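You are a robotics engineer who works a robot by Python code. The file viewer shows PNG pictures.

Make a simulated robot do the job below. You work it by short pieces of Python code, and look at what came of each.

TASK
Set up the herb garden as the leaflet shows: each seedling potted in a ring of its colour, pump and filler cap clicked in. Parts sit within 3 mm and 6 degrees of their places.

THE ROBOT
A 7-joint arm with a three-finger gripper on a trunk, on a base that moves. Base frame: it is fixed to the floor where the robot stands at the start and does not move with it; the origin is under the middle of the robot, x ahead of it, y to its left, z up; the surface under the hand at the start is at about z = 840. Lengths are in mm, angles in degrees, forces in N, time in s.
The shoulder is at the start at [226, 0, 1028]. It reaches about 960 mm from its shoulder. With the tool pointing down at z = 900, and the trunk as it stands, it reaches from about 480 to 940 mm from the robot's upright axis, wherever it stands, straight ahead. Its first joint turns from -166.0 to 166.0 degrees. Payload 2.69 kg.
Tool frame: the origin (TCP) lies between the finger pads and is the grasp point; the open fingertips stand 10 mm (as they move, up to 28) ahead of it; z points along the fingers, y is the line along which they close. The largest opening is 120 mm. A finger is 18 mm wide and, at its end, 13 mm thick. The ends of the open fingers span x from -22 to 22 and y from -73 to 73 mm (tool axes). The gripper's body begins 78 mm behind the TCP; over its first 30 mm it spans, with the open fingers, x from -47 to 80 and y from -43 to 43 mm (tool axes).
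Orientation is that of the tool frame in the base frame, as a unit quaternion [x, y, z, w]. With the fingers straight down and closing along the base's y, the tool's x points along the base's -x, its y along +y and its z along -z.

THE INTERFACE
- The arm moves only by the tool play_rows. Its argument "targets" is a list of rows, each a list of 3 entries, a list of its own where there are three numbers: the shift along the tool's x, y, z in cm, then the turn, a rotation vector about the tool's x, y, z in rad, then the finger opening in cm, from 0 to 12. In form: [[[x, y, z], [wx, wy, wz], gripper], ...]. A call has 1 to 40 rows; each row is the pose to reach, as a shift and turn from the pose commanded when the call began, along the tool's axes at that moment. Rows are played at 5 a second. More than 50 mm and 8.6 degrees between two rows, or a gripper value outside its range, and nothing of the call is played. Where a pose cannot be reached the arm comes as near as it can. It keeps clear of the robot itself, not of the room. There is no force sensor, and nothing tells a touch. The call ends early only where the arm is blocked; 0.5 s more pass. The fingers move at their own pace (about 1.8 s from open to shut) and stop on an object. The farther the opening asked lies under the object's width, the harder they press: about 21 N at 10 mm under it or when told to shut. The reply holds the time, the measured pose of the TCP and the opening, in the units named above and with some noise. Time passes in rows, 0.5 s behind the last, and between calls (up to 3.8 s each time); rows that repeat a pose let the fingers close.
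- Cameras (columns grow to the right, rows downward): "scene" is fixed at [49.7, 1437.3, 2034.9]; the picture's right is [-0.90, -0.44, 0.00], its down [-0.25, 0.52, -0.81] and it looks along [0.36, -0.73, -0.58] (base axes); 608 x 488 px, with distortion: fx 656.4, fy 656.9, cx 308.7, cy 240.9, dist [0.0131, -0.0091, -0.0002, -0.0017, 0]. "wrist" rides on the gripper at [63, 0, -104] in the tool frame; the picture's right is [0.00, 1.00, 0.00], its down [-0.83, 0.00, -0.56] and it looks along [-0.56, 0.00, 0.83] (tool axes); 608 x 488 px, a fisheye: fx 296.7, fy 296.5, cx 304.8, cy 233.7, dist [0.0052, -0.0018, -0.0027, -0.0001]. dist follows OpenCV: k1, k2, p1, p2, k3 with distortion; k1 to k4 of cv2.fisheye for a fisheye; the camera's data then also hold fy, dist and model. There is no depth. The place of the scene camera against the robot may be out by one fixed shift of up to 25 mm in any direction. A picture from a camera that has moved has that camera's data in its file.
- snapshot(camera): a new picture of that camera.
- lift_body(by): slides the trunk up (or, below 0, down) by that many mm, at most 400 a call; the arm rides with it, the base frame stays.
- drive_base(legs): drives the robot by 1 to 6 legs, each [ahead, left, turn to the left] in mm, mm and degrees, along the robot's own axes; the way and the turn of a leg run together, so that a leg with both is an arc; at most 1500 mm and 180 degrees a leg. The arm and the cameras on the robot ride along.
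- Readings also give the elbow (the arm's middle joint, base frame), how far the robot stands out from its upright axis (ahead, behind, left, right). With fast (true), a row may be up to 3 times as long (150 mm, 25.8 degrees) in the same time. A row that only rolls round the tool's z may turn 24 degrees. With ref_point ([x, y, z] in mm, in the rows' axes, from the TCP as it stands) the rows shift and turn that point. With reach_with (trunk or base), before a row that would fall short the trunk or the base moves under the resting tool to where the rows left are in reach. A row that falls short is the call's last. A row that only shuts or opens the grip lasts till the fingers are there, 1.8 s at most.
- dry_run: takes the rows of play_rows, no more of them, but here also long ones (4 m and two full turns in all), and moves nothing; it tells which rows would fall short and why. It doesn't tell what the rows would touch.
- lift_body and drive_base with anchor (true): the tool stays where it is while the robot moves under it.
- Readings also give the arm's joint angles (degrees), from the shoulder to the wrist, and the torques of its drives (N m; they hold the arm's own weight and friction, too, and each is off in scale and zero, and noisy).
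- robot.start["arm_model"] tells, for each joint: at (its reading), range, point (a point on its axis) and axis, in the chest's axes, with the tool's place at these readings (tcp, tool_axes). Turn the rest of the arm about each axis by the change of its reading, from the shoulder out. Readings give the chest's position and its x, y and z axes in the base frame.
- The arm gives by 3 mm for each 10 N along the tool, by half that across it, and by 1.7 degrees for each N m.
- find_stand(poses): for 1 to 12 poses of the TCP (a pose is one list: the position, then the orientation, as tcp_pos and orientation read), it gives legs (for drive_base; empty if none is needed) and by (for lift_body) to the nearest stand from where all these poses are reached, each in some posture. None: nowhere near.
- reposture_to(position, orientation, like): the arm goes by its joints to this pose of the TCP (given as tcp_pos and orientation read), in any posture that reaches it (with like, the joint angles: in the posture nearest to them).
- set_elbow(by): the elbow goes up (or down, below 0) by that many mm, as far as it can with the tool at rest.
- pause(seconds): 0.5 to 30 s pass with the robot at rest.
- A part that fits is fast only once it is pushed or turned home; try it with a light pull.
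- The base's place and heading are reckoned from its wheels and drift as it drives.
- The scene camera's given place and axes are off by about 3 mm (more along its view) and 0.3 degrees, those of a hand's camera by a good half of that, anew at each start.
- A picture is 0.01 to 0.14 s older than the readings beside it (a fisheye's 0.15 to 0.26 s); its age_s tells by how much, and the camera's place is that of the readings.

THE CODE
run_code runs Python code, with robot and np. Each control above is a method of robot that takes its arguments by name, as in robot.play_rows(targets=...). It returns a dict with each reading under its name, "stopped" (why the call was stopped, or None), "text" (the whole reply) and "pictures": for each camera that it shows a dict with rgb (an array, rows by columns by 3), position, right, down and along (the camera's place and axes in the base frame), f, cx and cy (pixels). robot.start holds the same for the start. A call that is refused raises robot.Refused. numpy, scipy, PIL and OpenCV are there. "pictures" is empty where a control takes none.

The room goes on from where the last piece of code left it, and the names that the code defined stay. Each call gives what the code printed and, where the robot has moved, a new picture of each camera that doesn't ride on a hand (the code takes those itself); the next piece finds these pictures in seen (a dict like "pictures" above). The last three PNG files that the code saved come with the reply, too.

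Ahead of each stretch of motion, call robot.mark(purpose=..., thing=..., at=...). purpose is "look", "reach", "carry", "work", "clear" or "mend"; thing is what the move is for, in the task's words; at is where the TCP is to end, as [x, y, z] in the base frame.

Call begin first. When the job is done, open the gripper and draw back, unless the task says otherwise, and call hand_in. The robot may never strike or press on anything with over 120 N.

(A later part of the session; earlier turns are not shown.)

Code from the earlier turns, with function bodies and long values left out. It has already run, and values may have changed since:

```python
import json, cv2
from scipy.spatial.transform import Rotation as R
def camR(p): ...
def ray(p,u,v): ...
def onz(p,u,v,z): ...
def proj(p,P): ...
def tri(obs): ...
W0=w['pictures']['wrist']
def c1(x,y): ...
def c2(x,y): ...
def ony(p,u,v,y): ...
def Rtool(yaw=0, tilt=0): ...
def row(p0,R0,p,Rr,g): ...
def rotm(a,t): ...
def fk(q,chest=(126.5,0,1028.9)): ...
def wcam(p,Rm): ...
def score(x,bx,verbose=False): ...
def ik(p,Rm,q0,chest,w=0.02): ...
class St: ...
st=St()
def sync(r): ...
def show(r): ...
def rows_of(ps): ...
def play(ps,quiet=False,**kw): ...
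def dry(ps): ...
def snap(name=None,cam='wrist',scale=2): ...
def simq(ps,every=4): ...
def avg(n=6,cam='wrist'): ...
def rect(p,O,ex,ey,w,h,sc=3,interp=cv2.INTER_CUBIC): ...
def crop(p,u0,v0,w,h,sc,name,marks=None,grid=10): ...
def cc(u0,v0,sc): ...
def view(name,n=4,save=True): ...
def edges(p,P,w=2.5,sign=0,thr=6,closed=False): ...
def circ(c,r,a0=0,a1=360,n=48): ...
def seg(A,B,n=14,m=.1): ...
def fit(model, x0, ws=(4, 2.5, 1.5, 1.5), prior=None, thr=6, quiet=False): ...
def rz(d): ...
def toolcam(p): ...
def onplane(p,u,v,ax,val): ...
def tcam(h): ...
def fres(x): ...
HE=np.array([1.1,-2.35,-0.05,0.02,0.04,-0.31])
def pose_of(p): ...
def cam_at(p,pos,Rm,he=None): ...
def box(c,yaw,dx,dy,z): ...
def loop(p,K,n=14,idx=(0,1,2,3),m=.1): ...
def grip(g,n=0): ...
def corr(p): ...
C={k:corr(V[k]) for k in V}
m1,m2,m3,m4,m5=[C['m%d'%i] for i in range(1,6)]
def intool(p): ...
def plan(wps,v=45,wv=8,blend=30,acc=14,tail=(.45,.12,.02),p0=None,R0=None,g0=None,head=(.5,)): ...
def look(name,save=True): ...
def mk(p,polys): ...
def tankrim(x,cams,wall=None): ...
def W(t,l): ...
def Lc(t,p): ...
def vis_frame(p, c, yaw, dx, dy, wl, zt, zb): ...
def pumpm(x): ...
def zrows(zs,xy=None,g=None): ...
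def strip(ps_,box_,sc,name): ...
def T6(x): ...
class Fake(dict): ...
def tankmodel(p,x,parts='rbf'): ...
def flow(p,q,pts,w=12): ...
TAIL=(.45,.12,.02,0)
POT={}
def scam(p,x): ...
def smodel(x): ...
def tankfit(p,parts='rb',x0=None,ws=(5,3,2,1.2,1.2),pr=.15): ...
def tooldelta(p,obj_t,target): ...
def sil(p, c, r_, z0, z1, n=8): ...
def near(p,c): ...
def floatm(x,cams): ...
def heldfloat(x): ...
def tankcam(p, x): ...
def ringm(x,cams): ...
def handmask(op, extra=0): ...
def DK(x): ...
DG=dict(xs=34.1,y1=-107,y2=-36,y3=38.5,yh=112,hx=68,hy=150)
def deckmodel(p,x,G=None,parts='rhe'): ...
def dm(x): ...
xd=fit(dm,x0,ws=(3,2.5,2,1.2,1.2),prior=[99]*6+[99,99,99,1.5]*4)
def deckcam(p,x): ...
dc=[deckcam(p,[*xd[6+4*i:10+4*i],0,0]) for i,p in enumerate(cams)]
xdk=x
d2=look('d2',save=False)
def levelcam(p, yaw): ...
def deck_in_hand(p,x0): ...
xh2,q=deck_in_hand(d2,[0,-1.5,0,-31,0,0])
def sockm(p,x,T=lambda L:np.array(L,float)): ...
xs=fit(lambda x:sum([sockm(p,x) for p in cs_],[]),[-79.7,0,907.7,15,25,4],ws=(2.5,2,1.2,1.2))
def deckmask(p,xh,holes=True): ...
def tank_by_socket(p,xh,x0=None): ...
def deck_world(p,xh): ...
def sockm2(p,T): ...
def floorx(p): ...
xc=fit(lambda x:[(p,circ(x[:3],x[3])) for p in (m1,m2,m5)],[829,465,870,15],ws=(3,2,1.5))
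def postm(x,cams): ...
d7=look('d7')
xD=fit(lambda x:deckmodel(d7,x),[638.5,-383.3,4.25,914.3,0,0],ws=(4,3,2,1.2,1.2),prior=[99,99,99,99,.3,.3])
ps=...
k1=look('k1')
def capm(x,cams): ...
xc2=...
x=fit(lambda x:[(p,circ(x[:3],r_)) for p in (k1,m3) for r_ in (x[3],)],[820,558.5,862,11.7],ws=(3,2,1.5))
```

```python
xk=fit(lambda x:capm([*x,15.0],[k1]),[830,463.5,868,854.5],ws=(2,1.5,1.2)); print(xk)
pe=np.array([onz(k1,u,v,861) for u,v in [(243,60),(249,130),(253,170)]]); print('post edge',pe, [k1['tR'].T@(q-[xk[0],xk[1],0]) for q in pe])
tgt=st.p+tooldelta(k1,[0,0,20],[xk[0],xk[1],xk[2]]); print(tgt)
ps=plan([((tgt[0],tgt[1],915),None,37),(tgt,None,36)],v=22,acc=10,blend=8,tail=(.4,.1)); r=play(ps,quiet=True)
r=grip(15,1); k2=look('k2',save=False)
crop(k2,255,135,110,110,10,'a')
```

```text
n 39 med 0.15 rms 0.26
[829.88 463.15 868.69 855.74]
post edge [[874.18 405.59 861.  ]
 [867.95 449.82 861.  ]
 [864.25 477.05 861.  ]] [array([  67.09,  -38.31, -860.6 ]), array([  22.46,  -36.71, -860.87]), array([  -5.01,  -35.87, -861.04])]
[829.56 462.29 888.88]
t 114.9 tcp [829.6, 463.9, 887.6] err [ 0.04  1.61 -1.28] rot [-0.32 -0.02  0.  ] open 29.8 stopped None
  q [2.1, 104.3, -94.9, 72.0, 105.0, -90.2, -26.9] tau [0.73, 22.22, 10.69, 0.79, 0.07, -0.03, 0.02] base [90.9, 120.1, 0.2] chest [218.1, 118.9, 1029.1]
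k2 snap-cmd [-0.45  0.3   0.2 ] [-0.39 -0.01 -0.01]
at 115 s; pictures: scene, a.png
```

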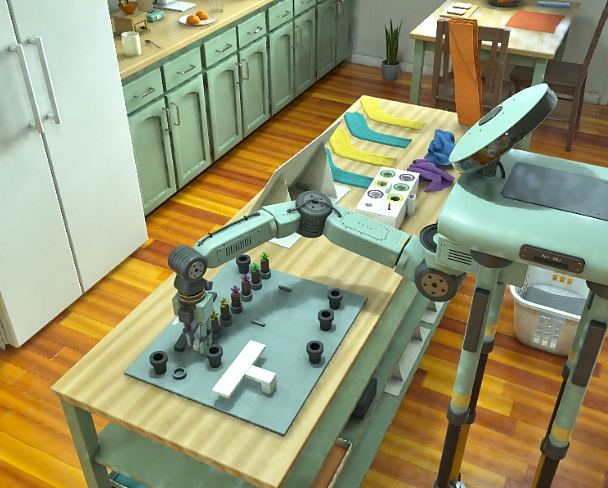

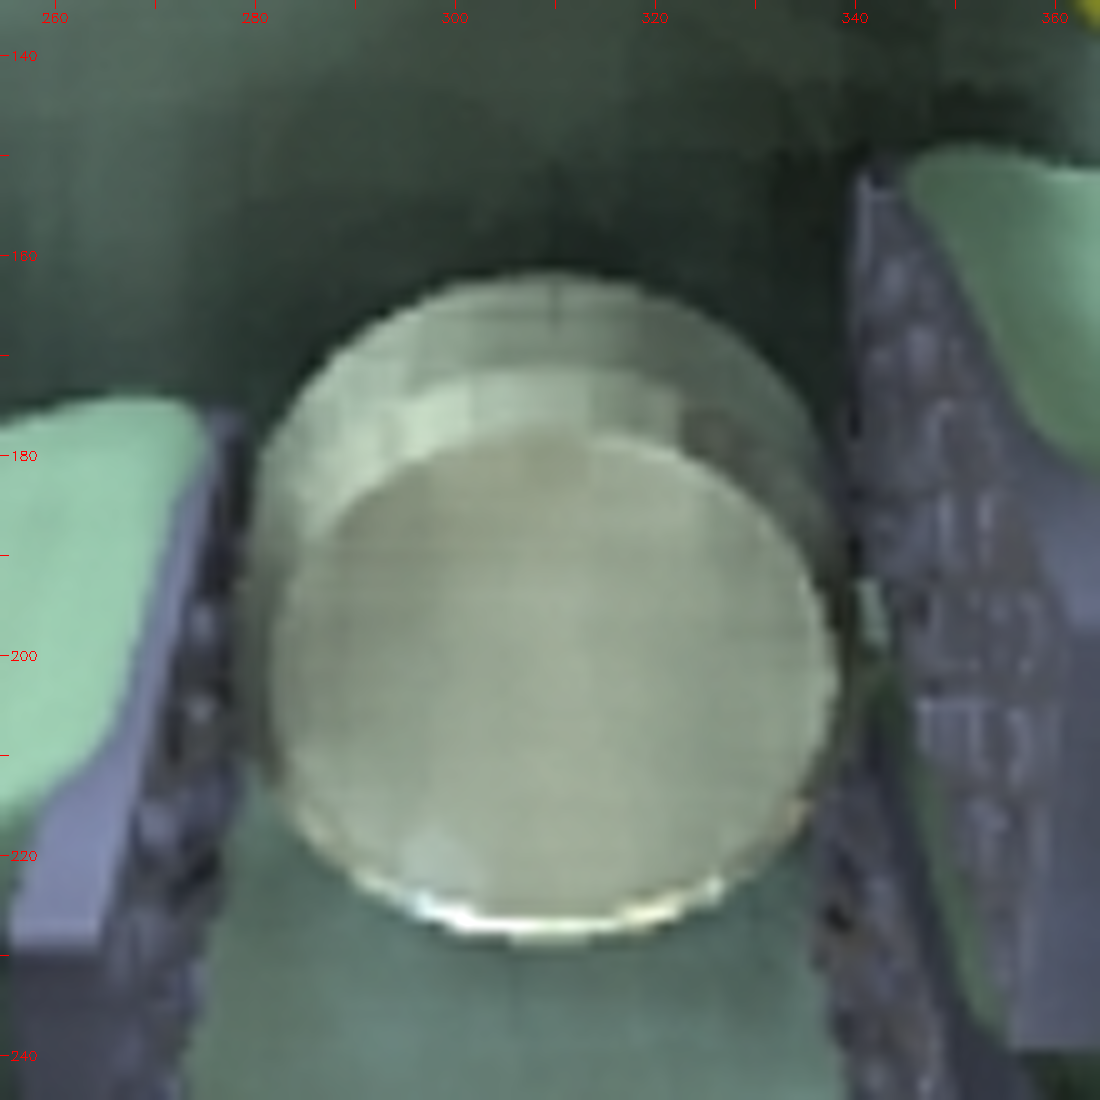

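```python
def heldcap(x,tt):
    c=[x[0],x[1]]
    return [(tt,circ([*c,x[2]],15.05,-55,55,20)),(tt,circ([*c,x[2]],15.05,105,255,24)),(tt,circ([*c,x[3]],15.05,-70,70,24)),(tt,circ([*c,x[4]],x[5],-100,100,30))]
tt=intool(k2); tt.pop('mask',None)
xh=fit(lambda x:heldcap(x,tt),[0,0,21,33,18,13.2],ws=(2.5,1.5,1.2),thr=3); print(xh)
crop(tt,255,135,110,110,10,'b',[i[1] for i in heldcap(xh,tt)])
robot.mark(purpose='carry',thing='filler cap',at=[663,-269,946])
hole=DK(xD)([DG['xs'],112,0]); print(hole)
ps=plan([((829.6,462.3,985),None,None),((800,380,1005),None,None),((675,-200,1005),Rtool(94.3),None),((hole[0]+.7,hole[1]-.3,975),Rtool(94.3),None)],tail=TAIL,blend=20); print(len(ps),dry(ps))
r=play(ps); k3=look('k3')
```

```text
n 93 med 0.17 rms 0.31
[-0.13  0.18 18.97 30.96 16.83 13.04]
[ 663.38 -268.48  914.44]
26 every row is in reach
t 120.2 tcp [662.2, -268.8, 975.1] err [-1.88 -0.02  0.1 ] rot [-0.16 -0.17 -0.17] open 29.8 stopped None
  q [96.7, 105.6, -78.0, 92.8, 106.3, -100.8, -95.1] tau [0.79, 17.77, 11.44, 1.04, 0.06, -0.08, -0.05] base [90.9, 120.1, 0.2] chest [218.1, 118.9, 1028.9]
k3 snap-cmd [-0.69  0.34  0.29] [-0.28 -0.05 -0.06]
at 120 s; pictures: scene, b.png, v.png
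```

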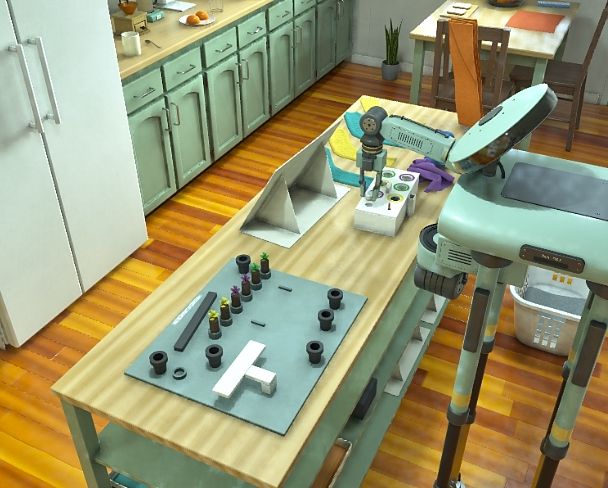

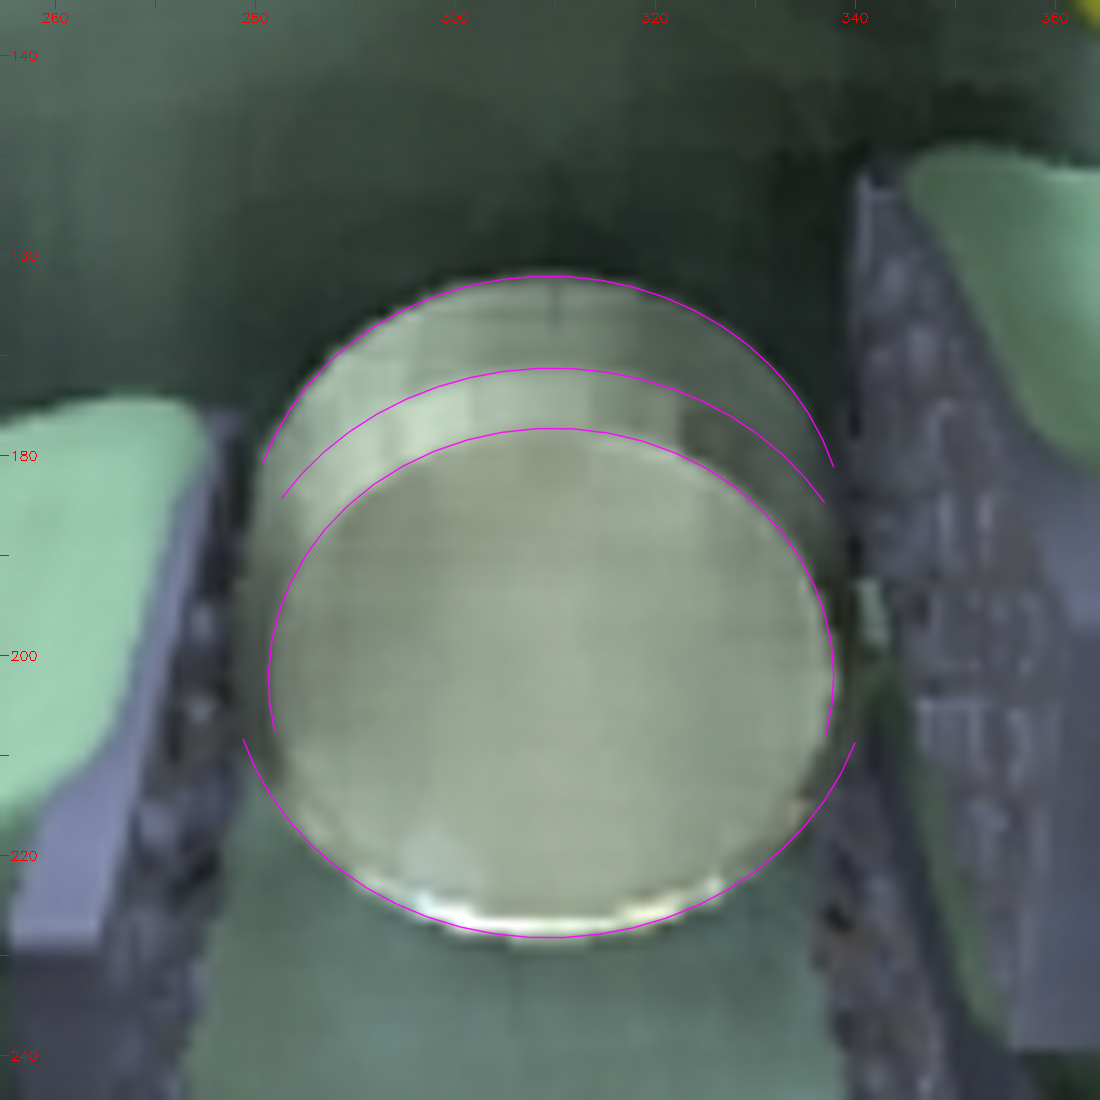

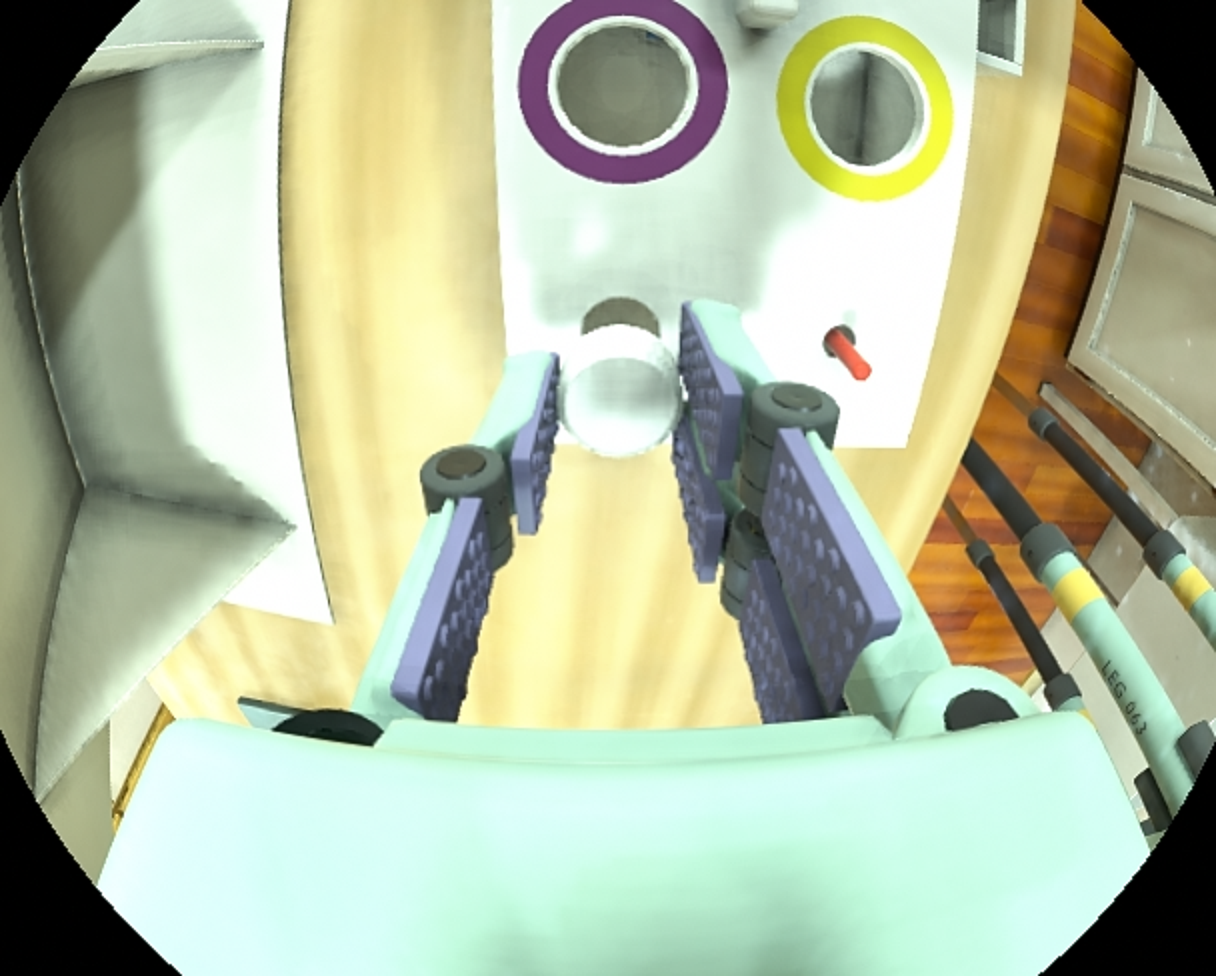

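```python
def objmask(p,r_,z0,z1,c=(0,0),extra=5):
    m=np.zeros((488,608),np.uint8); P=np.r_[circ([*c,z0],r_),circ([*c,z1],r_)]
    cv2.fillConvexPoly(m,cv2.convexHull(np.round(proj(tcam(HE),P)).astype(np.int32)),1); return cv2.dilate(m,np.ones((extra,extra),np.uint8))>0
def deckfit(p,x0=None,parts='rhe',ws=(4,3,2,1.2,1.2)):
    return fit(lambda x:deckmodel(p,x,parts=parts),xD if x0 is None else x0,ws=ws,prior=[99,99,99,99,.25,.25])
k3['mask']=handmask(k3['open'])|objmask(k3,15.2,17,33)
x=deckfit(k3); print(x); q=deckcam(k3,x)
for nm,xx in (('k3',x),('d7',xD)):
    q=deckcam(C[nm],xx); a0=near(q,[34,112]); print(nm,'hole',fit(lambda y:[(q,circ([y[0],y[1],0],y[2],a0-80,a0+80,24))],[34.07,112,11.4],ws=(2,1.2),prior=[9,9,.15]))
for i,nm in enumerate(('m1','m2')):
    q=dc[i]; a0=near(q,[34,112]); print(nm,'hole',fit(lambda y:[(q,circ([y[0],y[1],0],y[2]))],[34.07,112,11.4],ws=(2,1.2)))
CAP=np.array([-.13,.18,31.0])
hole=DK(x)([34.07,112,0]); print('hole in tool',k3['tR'].T@(hole-k3['tp']))
tgt=st.p+tooldelta(k3,CAP,hole); print(tgt)
ps=plan([((tgt[0],tgt[1],tgt[2]+13),None,None)],v=14,acc=7,tail=TAIL); r=play(ps); k4=look('k4',save=False)
k4['mask']=k3['mask']; x=deckfit(k4); print(x); hole=DK(x)([34.07,112,0]); print('hole in tool',k4['tR'].T@(hole-k4['tp']))
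crop(k4,230,0,300,260,4,'a',[i[1] for i in deckmodel(k4,x)])
```

```text
n 121 med 0.26 rms 0.4
[ 637.14 -383.84    4.33  915.91   -0.9    -0.03]
   n 26 med 0.09 rms 0.23
k3 hole [ 34.09 111.8   11.69]
   n 26 med 0.12 rms 0.17
d7 hole [ 34.11 111.81  11.36]
   n 48 med 0.12 rms 0.2
m1 hole [ 34.21 111.9   11.42]
   n 48 med 0.1 rms 0.19
m2 hole [ 34.13 112.17  11.48]
hole in tool [ 0.8   0.85 61.12]
[ 663.51 -269.91  944.88]
t 121.7 tcp [663.1, -267.3, 957.4] err [-0.41  2.61 -0.48] rot [-0.16 -0.17 -0.  ] open 29.8 stopped None
  q [97.1, 104.0, -78.8, 94.1, 104.8, -99.8, -94.7] tau [0.45, 18.82, 11.14, 0.84, 0.08, -0.04, 0.04] base [90.9, 120.1, 0.2] chest [218.1, 118.9, 1028.9]
k4 snap-cmd [-1.55  1.06 -0.87] [-0.17  0.01 -0.05]
   n 116 med 0.25 rms 0.41
[ 637.24 -383.17    4.41  914.94   -0.99   -0.01]
hole in tool [-0.03 -0.65 44.01]
at 122 s; pictures: scene, a.png
```

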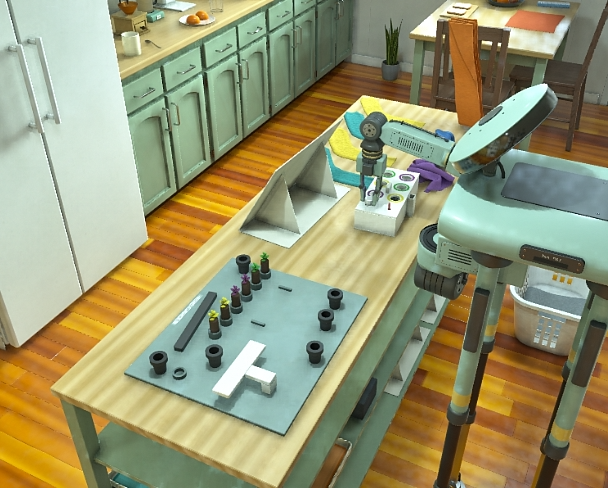

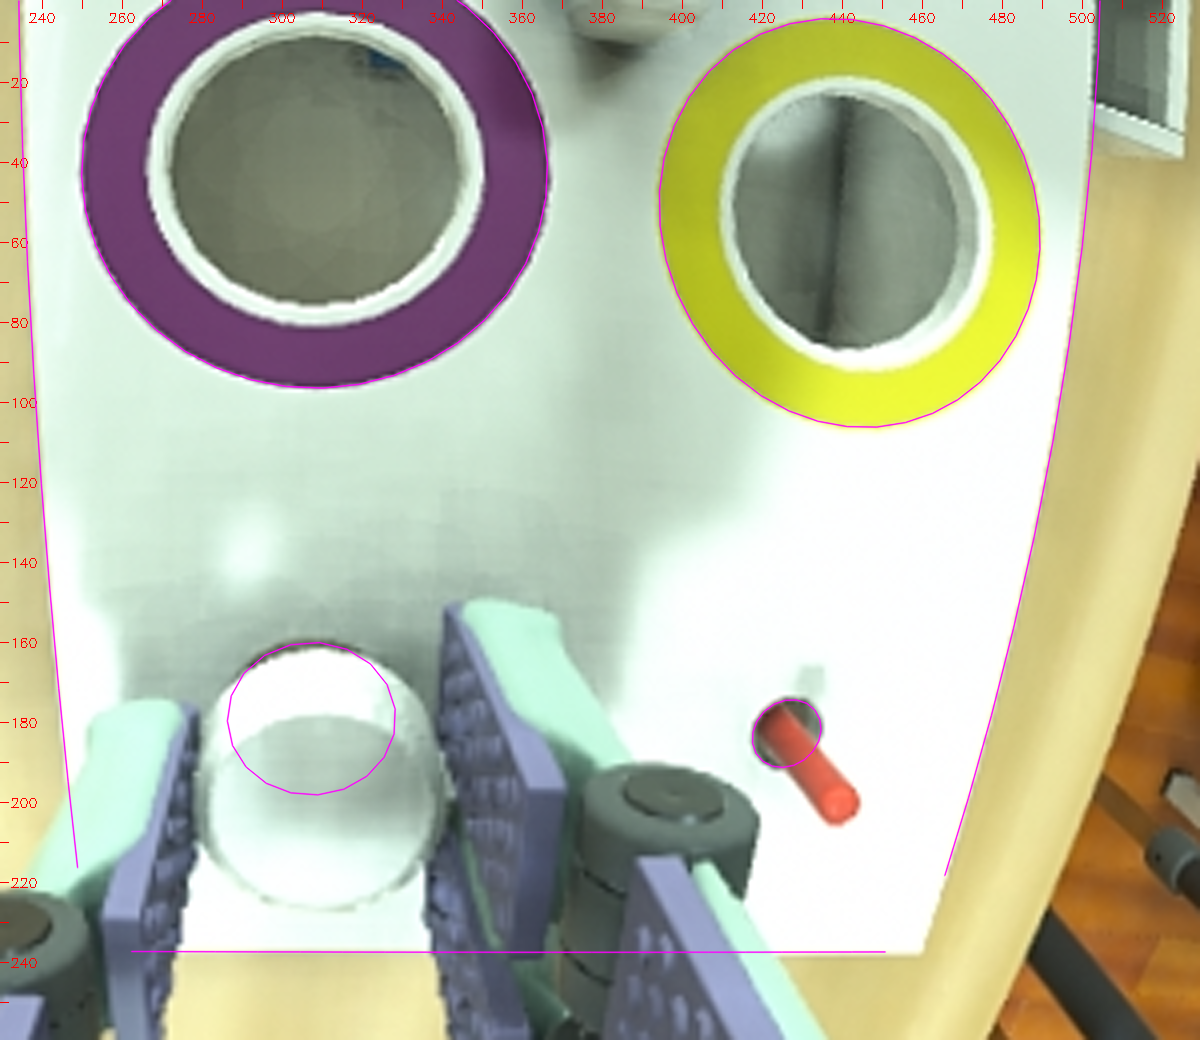

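```python
DG.update(ro=27.2,ri=19.6,rz=0.3,rh=17.5,yh=111.9,rc=11.45,rs=5.45,xh=34.07)
def deckmodel(p,x,G=None,parts='rhe',skip=()):
    G=G or DG; T=DK(x); o=[]; cam=rz(x[2]).T@(np.array(p['position'])-[x[0],x[1],0]); q={'position':cam}
    if 'r' in parts:
        for sx in (-1,1):
            for k in ('y1','y2','y3'):
                o.append((p,T(circ([sx*G['xs'],G[k],G['rz']],G['ro'],0,351,n=40))))
    if 'h' in parts:
        for c_,r_ in (([G['xh'],G['yh'],0],G['rc']),([-G['xh'],G['yh'],0],G['rs'])):
            a0=near(q,c_); o.append((p,T(circ(c_,r_,a0-80,a0+80,n=12))))
    if 'e' in parts:
        K=box([0,0],0,2*G['hx'],2*G['hy'],0)
        for i in range(4):
            mid=(K[i]+K[(i+1)%4])/2
            if np.dot(cam[:2]-mid[:2],mid[:2])<0: o.append((p,T(seg(K[i],K[(i+1)%4],30 if i%2==0 else 20,.04))))
    return o
names=['m1','m2','f1','g1','d1','d7','k3','k4','d2']
C['d2']['mask']=handmask(12)
X0={'m1':[*xd[6:10],0,0],'m2':[*xd[10:14],0,0],'f1':[*xd[14:18],0,0],'g1':[*xd[18:22],0,0],'d1':xdk,'d7':xD,'k3':[637.14,-383.84,4.33,915.91,-.9,0],'k4':x}
c,yw=deck_world(d2,xh2); X0['d2']=[c[0],c[1],yw,c[2],0,0]
keys=['xs','y1','y2','y3','ro','rz','yh','rc','hy','xh']
def dm(x,extra=False):
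    G=dict(DG); G.update(zip(keys,x[:10])); o=[]
    for i,k in enumerate(names):
        p=dict(C[k]); p['f']=W0['f']*(1+x[10]/100); p['fy']=W0['fy']*(1+x[11]/100); p['cx']=W0['cx']+x[12]; p['cy']=W0['cy']+x[13]
        o+=deckmodel(p,x[14+6*i:20+6*i],G)
    return o
for pr in ([1e-3]*4,[1,1,2,2]):
    x0=np.r_[[DG[k] for k in keys],0,0,0,0,np.concatenate([X0[k] for k in names])]
    xx=fit(dm,x0,ws=(2.5,1.5,1.2),prior=[99]*10+pr+[99]*(6*len(names))); print(dict(zip(keys,xx[:10].round(2).tolist())),xx[10:14]); print(xx[14:].reshape(-1,6))
    if pr[0]<.1: xxA=xx
xxB=xx
```

```text
n 1880 med 0.12 rms 0.2
{'xs': 34.15, 'y1': -105.35, 'y2': -35.16, 'y3': 40.26, 'ro': 27.38, 'rz': 0.19, 'yh': 112.46, 'rc': 11.54, 'hy': 150.78, 'xh': 34.14} [ 0. -0. -0.  0.]
[[ 716.09  253.59    1.33  860.65    0.6     0.08]
 [ 717.65  251.12    1.26  859.89    0.06    0.18]
 [ 717.04  251.51    0.97  861.36    0.11    0.31]
 [ 717.83  248.53    0.81  861.55   -0.15    0.05]
 [ 716.37  250.47    0.98  861.67   -0.18   -0.07]
 [ 637.68 -383.03    4.25  914.39   -0.08   -0.09]
 [ 637.01 -384.45    4.28  914.86   -0.44    0.02]
 [ 637.07 -383.86    4.31  913.88   -0.49   -0.04]
 [ 716.21  252.      0.87  861.7    -0.16   -0.1 ]]
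   n 1881 med 0.12 rms 0.2
{'xs': 34.15, 'y1': -105.43, 'y2': -35.16, 'y3': 40.34, 'ro': 27.4, 'rz': 0.19, 'yh': 112.59, 'rc': 11.54, 'hy': 150.88, 'xh': 34.13} [ 0.23  0.1  -0.18  0.13]
[[ 716.31  253.58    1.38  859.89    0.66   -0.04]
 [ 717.95  251.39    1.36  858.98    0.32    0.06]
 [ 717.51  251.63    1.01  860.46    0.17    0.21]
 [ 718.42  248.69    0.94  860.47    0.04    0.01]
 [ 716.25  250.53    0.99  861.22   -0.17   -0.04]
 [ 637.56 -382.98    4.26  913.93   -0.06   -0.07]
 [ 636.91 -384.52    4.28  914.43   -0.4    -0.01]
 [ 636.98 -383.93    4.31  913.48   -0.45   -0.07]
 [ 716.11  252.05    0.88  861.34   -0.17   -0.09]]
at 122 s; pictures: none, as the robot has not moved
```

```python
DG.update(xs=34,y1=-105,y2=-35,y3=40,yh=112,xh=34,hx=67.95,hy=150.05,ro=27.26,rz=.19,rc=11.49)
def deckfit(p,x0=None,parts='rhe',ws=(4,3,2,1.2,1.2),pr=.05):
    x0=np.array(xD if x0 is None else x0,float); x0[4:]=[-.15,-.03]
    return fit(lambda x:deckmodel(p,x,parts=parts),x0,ws=ws,prior=[99,99,99,99,pr,pr])
xD=deckfit(d7); print(xD)
for pr in (.25,.02):
    x=deckfit(k4,pr=pr); hole=DK(x)([34,112,0]); print(x,'hole in tool',k4['tR'].T@(hole-k4['tp']))
tt=intool(k4); tt.pop('mask'); print(fit(lambda x:heldcap(x,tt)[1:3],xh,ws=(1.5,1.2),thr=3))
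```

```text
n 226 med 0.12 rms 0.2
[ 637.71 -383.26    4.25  915.2    -0.08   -0.04]
   n 118 med 0.15 rms 0.22
[ 637.2  -383.55    4.33  914.5    -0.51   -0.06] hole in tool [ 0.38 -0.67 43.47]
   n 118 med 0.18 rms 0.25
[ 637.14 -383.6     4.26  914.1    -0.18   -0.03] hole in tool [ 0.47 -0.74 43.24]
   n 46 med 0.12 rms 0.25
[-1.07  0.25 20.82 33.82 16.83 13.04]
at 122 s; pictures: none, as the robot has not moved
```

```python
CAP=np.array([-.5,.2,32.0])
tgt=st.p+tooldelta(k4,CAP,hole); print(tgt)
robot.mark(purpose='work',thing='filler cap',at=[float(a) for a in tgt])
z0=st.p[2]
r=play(zrows(z0+np.array([0,-1.5,-3.5,-5.5,-5.5,-5.5]),tgt[:2])); k5=look('k5',save=False)
k5['mask']=k3['mask']; x=deckfit(k5,x); hole=DK(x)([34,112,0]); print('hole in tool',k5['tR'].T@(hole-k5['tp']))
strip([k4,k5],(265,145,90,95),8,'a')
```

```text
[ 664.51 -270.84  946.65]
t 123.0 tcp [663.4, -269.6, 952.4] err [-1.11  1.24  0.02] rot [-0.16 -0.17 -0.  ] open 29.8 stopped None
  q [96.9, 103.5, -79.2, 94.1, 104.3, -99.5, -94.7] tau [0.49, 18.4, 11.17, 1.05, 0.08, -0.02, 0.01] base [90.9, 120.1, 0.2] chest [218.1, 118.9, 1028.9]
k5 snap-cmd [-0.16  1.31 -0.05] [-0.33 -0.01 -0.1 ]
   n 119 med 0.17 rms 0.34
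hole in tool [-0.59  0.64 38.08]
at 123 s; pictures: scene, a.png
```

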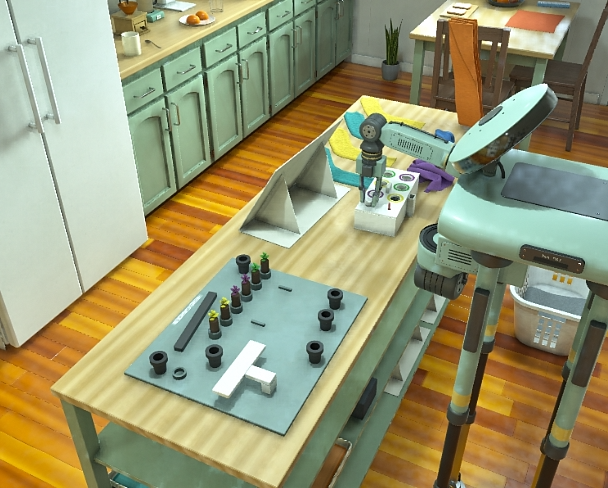

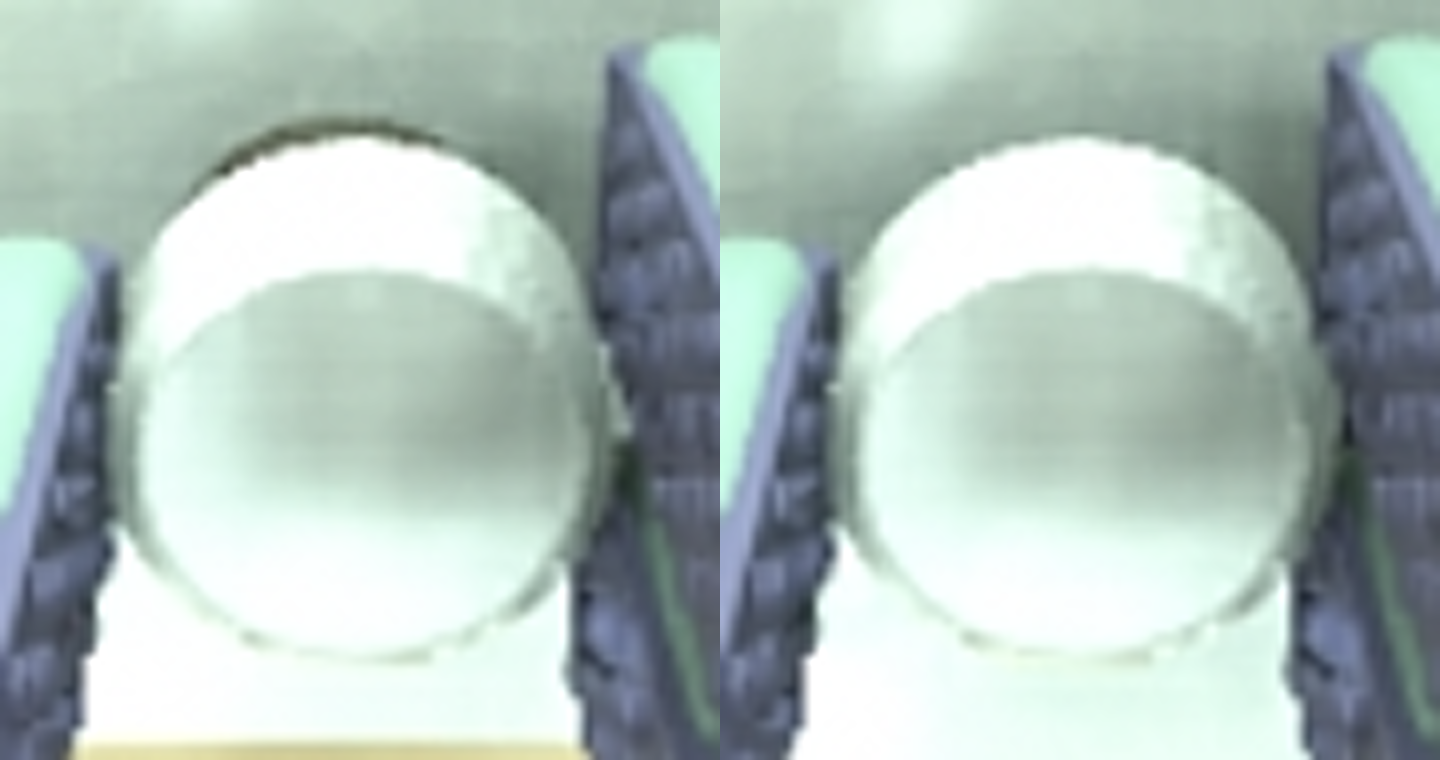

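```python
z0=st.p[2]; xy=st.p[:2]+[-.25,0]
r=play(zrows(z0+np.array([-2.5,-5,-8,-11,-14,-15.5,-15.5,-15.5]),xy)); k6=look('k6',save=False)
k6['mask']=k3['mask']; x=deckfit(k6,x,ws=(8,5,3,2,1.2)); hole=DK(x)([34,112,0]); print('hole in tool',k6['tR'].T@(hole-k6['tp']))
strip([k5,k6],(265,145,90,95),8,'a')
```

```text
t 124.7 tcp [665.0, -269.5, 946.0] err [0.74 1.34 9.12] rot [-0.23 -0.25  0.07] open 29.8 stopped None
  q [97.2, 103.2, -80.1, 94.7, 104.0, -98.3, -94.7] tau [1.81, 12.86, 4.87, 1.63, -0.49, -0.23, 0.01] base [90.9, 120.1, 0.3] chest [217.6, 118.7, 1030.5]
k6 snap-cmd [-0.6   0.5   9.77] [-0.39 -0.2  -0.06]
   n 116 med 0.17 rms 0.28
hole in tool [-0.19  0.33 31.13]
at 125 s; pictures: scene, a.png
```

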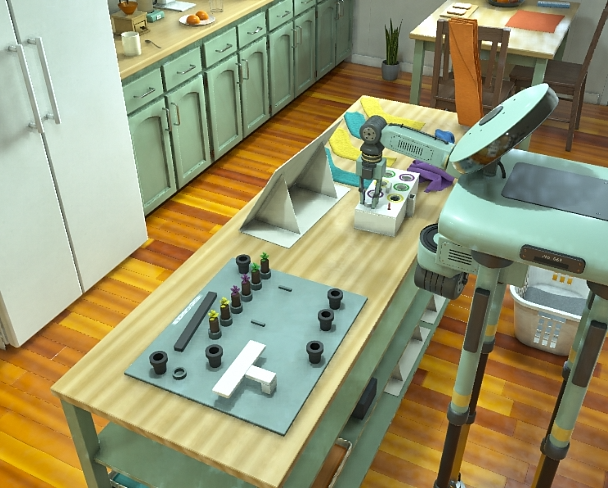

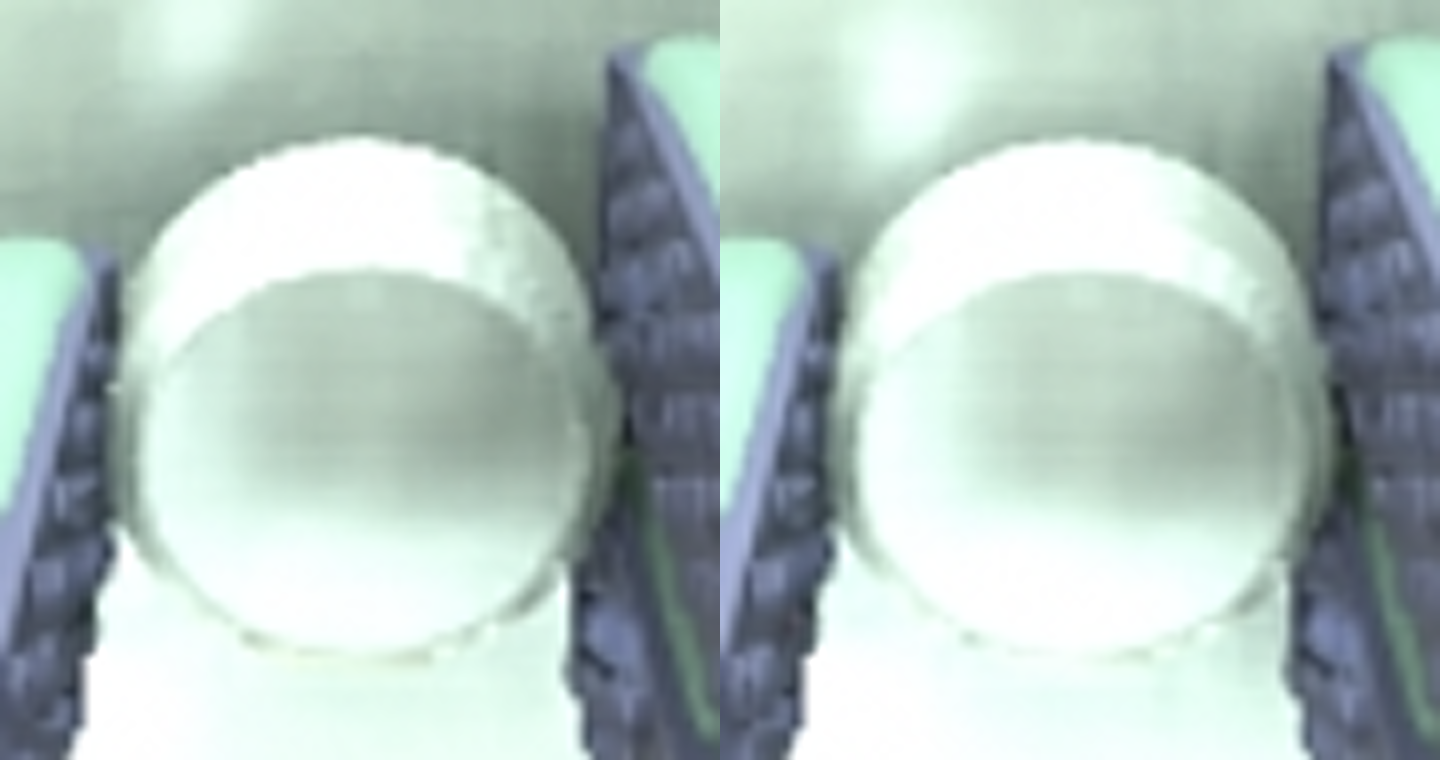

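```python
r=play(zrows([942,945.5,947.3,947.6,947.6,947.6,947.6])); k7=look('k7',save=False)
k7['mask']=k3['mask']; x7=deckfit(k7,x,ws=(4,3,2,1.2),pr=.5); hole=DK(x7)([34,112,0]); print(x7,'hole in tool',k7['tR'].T@(hole-k7['tp']))
x6=deckfit(k6,x,ws=(4,3,2,1.2),pr=.5); hole=DK(x6)([34,112,0]); print(x6,'hole in tool',k6['tR'].T@(hole-k6['tp']))
strip([k6,k7],(380,0,170,270),4,'a')
print(flow(k6,k7,[(540,40),(135,280),(150,345),(120,20),(468,250),(450,215),(308,103),(455,110)],7).T)
```

```text
t 126.2 tcp [664.2, -269.3, 946.7] err [-0.06  1.54 -0.9 ] rot [ 0.17 -0.16 -0.  ] open 29.8 stopped None
  q [97.1, 103.2, -79.7, 94.4, 104.2, -98.9, -94.7] tau [1.36, 18.97, 11.59, 0.33, -0.62, 0.1, 0.0] base [90.9, 120.1, 0.2] chest [218.1, 117.7, 1029.4]
k7 snap-cmd [ 0.4   1.22 -1.52] [-0.1  -0.05 -0.03]
   n 115 med 0.17 rms 0.25
[ 638.73 -383.69    4.25  915.29   -0.28   -0.01] hole in tool [-0.22  0.35 31.33]
   n 115 med 0.16 rms 0.21
[ 637.61 -384.53    4.15  916.56   -0.58   -0.  ] hole in tool [-0.22  0.35 31.23]
[[-2.13  0.27 91.9  -0.15  0.05 -1.9  -0.11 -0.48]
 [-0.47 -1.57  3.35 -0.34 -0.51 -1.79  0.02 -0.57]]
at 126 s; pictures: scene, a.png
```

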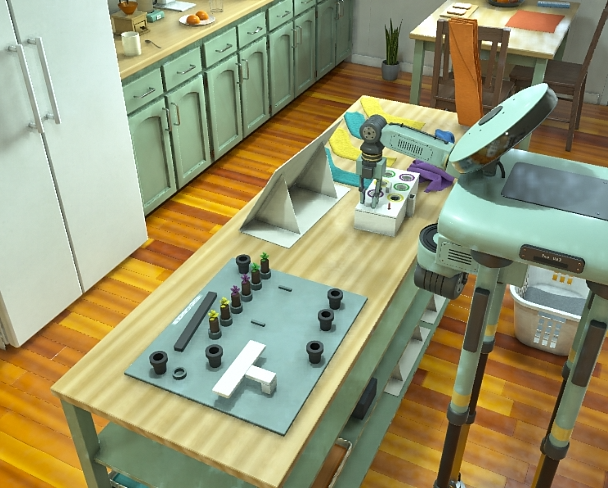

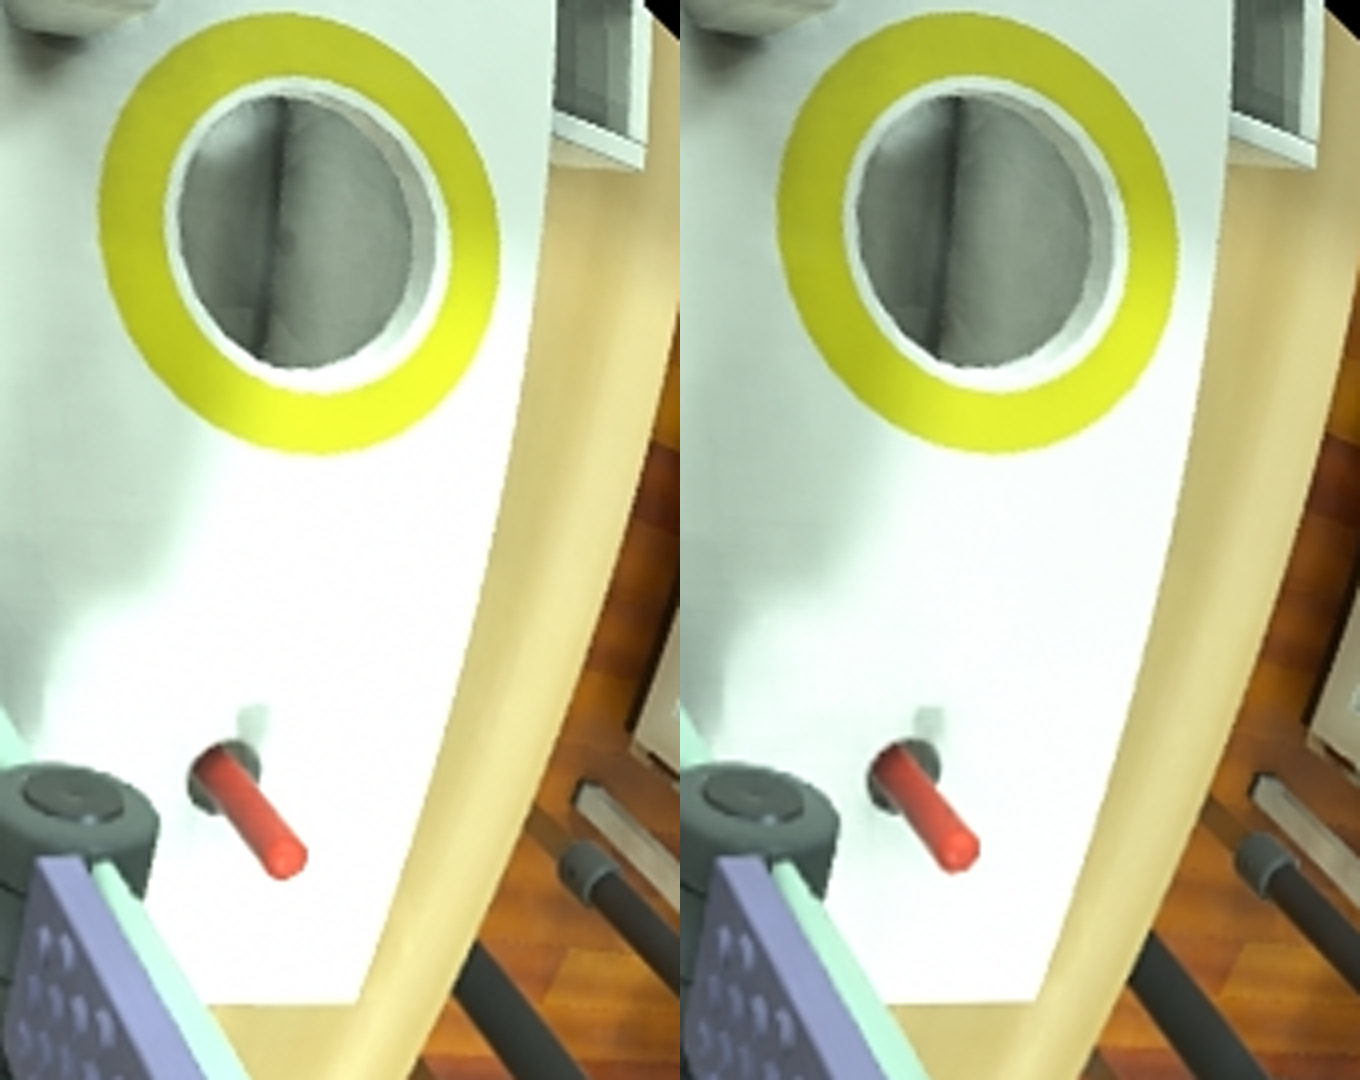

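```python
def jac(q,tip):
    p0,R0_,_=fk(q); J=[]
    for i in range(7):
        dq=np.array(q,float); dq[i]+=.01; p1,R1_,_=fk(dq)
        J.append(np.r_[((p1+R1_@tip)-(p0+R0_@tip))/1000,R.from_matrix(R1_@R0_.T).as_rotvec()]/np.radians(.01))
    return np.array(J)
def force(q,tau,tau0,tip=(0,0,30),mom=False):
    J=jac(q,np.array(tip,float)); w=np.array([1/.4,1/.6,1/.4,1/.3,1/.08,1/.08,1/.05]); n=6 if mom else 3
    return np.linalg.lstsq(J[:,:n]*w[:,None],(np.array(tau)-tau0)*w,rcond=None)[0]   # force of the hand on the world
t0=np.array([0.49,18.4,11.17,1.05,0.08,-0.02,0.01]); q_=[97.1,103.2,-79.7,94.4,104.2,-98.9,-94.7]
for tau in ([1.81,12.86,4.87,1.63,-0.49,-0.23,0.01],[1.36,18.97,11.59,0.33,-0.62,0.1,0.0]): print(force(q_,tau,t0),force(q_,tau,t0,mom=True))
t0=np.array([0.39,24.16,9.99,2.3,0.06,0.04,0.02]); q_=[90.6,96.2,-85.7,60.6,93.3,-96.5,-34]
for tau in ([2.11,17.11,6.0,2.33,-0.24,-0.52,-0.07],[2.06,12.06,3.47,2.68,-0.22,-0.43,-0.06],[0.21,12.81,3.8,2.63,-0.2,0.69,0.0],[0.27,26.27,11.13,1.63,-0.34,0.61,-0.03]): print('pump',force(q_,tau,t0))
```

```text
[ -0.82  -2.2  -16.03] [ -1.43  -2.28 -16.12   0.04  -0.18   0.  ]
[ 0.42 -2.63  1.07] [-0.48 -2.03  0.9  -0.17 -0.25  0.01]
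pump [ -2.37   0.05 -11.62]
pump [ -1.99  -0.04 -20.18]
pump [  1.75  -2.07 -20.43]
pump [ 1.15 -2.38  2.96]
at 126 s; pictures: none, as the robot has not moved
```

```python
xy=st.p[:2]+[0.1,0.9]
r=play(zrows([948,948.2,948.2,948.2],xy)); k8=look('k8',save=False)
t0=np.array([0.49,18.4,11.17,1.05,0.08,-0.02,0.01]); print(force(r['joint angles'],r['joint torques'],t0))
k8['mask']=k3['mask']; x8=deckfit(k8,x,ws=(4,3,2,1.2),pr=.5); hole=DK(x8)([34,112,0]); print(x8,'hole in tool',k8['tR'].T@(hole-k8['tp']))
print(flow(k6,k8,[(540,40),(135,280),(120,20),(468,250),(450,215),(308,103),(455,110)],7).T)
```

```text
t 127.1 tcp [664.2, -269.3, 947.2] err [-0.16  0.64 -1.  ] rot [ 0.08 -0.08 -0.  ] open 29.8 stopped None
  q [97.1, 103.2, -79.7, 94.5, 104.2, -98.9, -94.7] tau [0.66, 19.5, 11.67, 0.94, -0.16, -0.01, 0.02] base [90.9, 120.1, 0.2] chest [218.1, 117.5, 1029.4]
k8 snap-cmd [-1.54  1.81  0.59] [ 0.   -0.17 -0.08]
[ 0.04 -0.82  1.63]
   n 115 med 0.17 rms 0.25
[ 636.9  -382.12    4.22  917.51   -0.07   -0.09] hole in tool [-0.23  0.34 31.36]
[[-2.72  0.4   0.28  0.18 -2.34 -0.38  0.01]
 [-0.48 -1.74  0.03 -0.5  -2.36 -0.04 -0.49]]
at 127 s; pictures: scene
```

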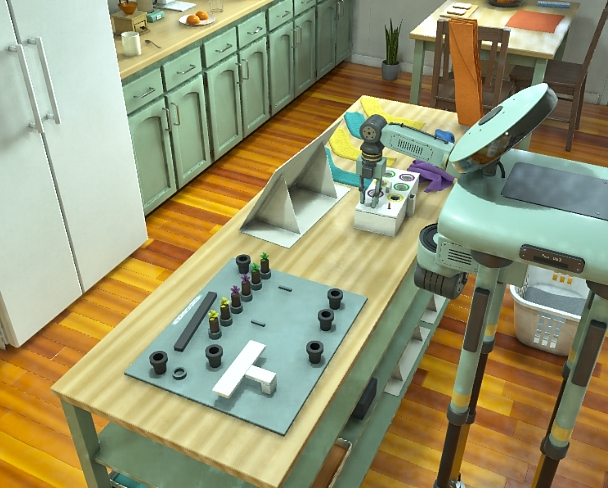

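```python
r=play(zrows([946,944.3]),quiet=True)
robot.mark(purpose='clear',thing='filler cap',at=[664,-270,1000])
r=play(zrows([944.8],g=44),quiet=True)
ps=plan([((st.p[0],st.p[1],1000),None,56)],v=35,tail=TAIL); r=play(ps); k9=look('k9'); k9['mask']=handmask(k9['open'])
x=deckfit(k9,pr=.5); print('deck',x)
y=fit(lambda y:[(k9,circ(y[:3],13.04)),(k9,circ([y[0],y[1],y[2]-2.1],15.05,near(k9,y)+100,near(k9,y)+260))],[*DK(x)([34,112,14])],ws=(2.5,1.5,1.2),thr=3,prior=[9,9,.3]); print('cap on deck',rz(x[2]).T@(y-DK(x)([0,0,0])))
def potm(p,c,G,inner=True):
    a0=near(p,c); z=c[2]; o=[(p,circ(c,G[0],0,351,40))]
    if inner: o.append((p,circ(c,G[1],0,348,30)))
    o+=[(p,circ([c[0],c[1],z-G[2]],G[0],a0-85,a0-50,8)),(p,circ([c[0],c[1],z-G[2]],G[0],a0+50,a0+85,8))]
    o+=sil(p,c,G[3],z-G[4]+4,z-G[4]+14,6)+[(p,circ([c[0],c[1],z-G[4]],G[5],a0-60,a0+60,14))]
    return o
for nm,pn in (('d2','E'),('m5','C'),('g1','D'),('m3','B'),('d1','F')):
    p=dict(C[nm]); p.pop('mask',None); c0=fit(lambda x:[(p,circ(x[:3],r_)) for r_ in (12.3,21.3)],POT[pn],ws=(8,5,3,2,1.5),thr=4,quiet=True)
    y=fit(lambda x:potm(p,x[:3],[21.3,*x[3:]]),[*c0,12.3,12,16.5,44,16],ws=(2.5,2,1.5),thr=3); print(nm,pn,y)
    if nm=='m5': crop(p,70,170,130,130,8,'a',[i[1] for i in potm(p,y[:3],[21.3,*y[3:]])])
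    if nm=='d2': crop(p,490,145,118,125,8,'b',[i[1] for i in potm(p,y[:3],[21.3,*y[3:]])])
```

```text
t 130.7 tcp [663.3, -269.0, 1000.9] err [-1.06  0.94  0.9 ] rot [-0.32 -0.17 -0.17] open 57.8 stopped None
  q [96.2, 107.7, -76.4, 90.4, 107.9, -102.6, -95.9] tau [0.3, 18.43, 11.03, 0.42, 0.06, -0.11, -0.01] base [90.9, 120.1, 0.2] chest [218.2, 119.0, 1027.2]
k9 snap-cmd [-0.47  1.13  0.12] [-0.43 -0.12 -0.05]
   n 129 med 0.11 rms 0.19
deck [ 638.05 -383.29    4.34  915.72   -0.55    0.02]
   n 32 med 0.35 rms 0.57
cap on deck [ 33.03 109.62  12.97]
   n 112 med 0.22 rms 0.35
d2 E [575.09 248.38 894.37  12.29  11.35  15.01  45.76  14.31]
   n 110 med 0.18 rms 0.39
m5 C [763.63 487.29 896.03  12.35  11.7   15.18  46.14  14.31]
   n 109 med 0.13 rms 0.34
g1 D [549.17 366.43 895.18  12.34  11.82  15.08  46.14  14.4 ]
   n 110 med 0.16 rms 0.25
m3 B [872.44 566.73 894.42  12.31  11.6   15.23  45.7   14.39]
   n 106 med 0.12 rms 0.24
d1 F [588.55 158.69 895.25  12.32  11.33  17.98  45.24  14.5 ]
at 131 s; pictures: scene, v.png, b.png, a.png
```

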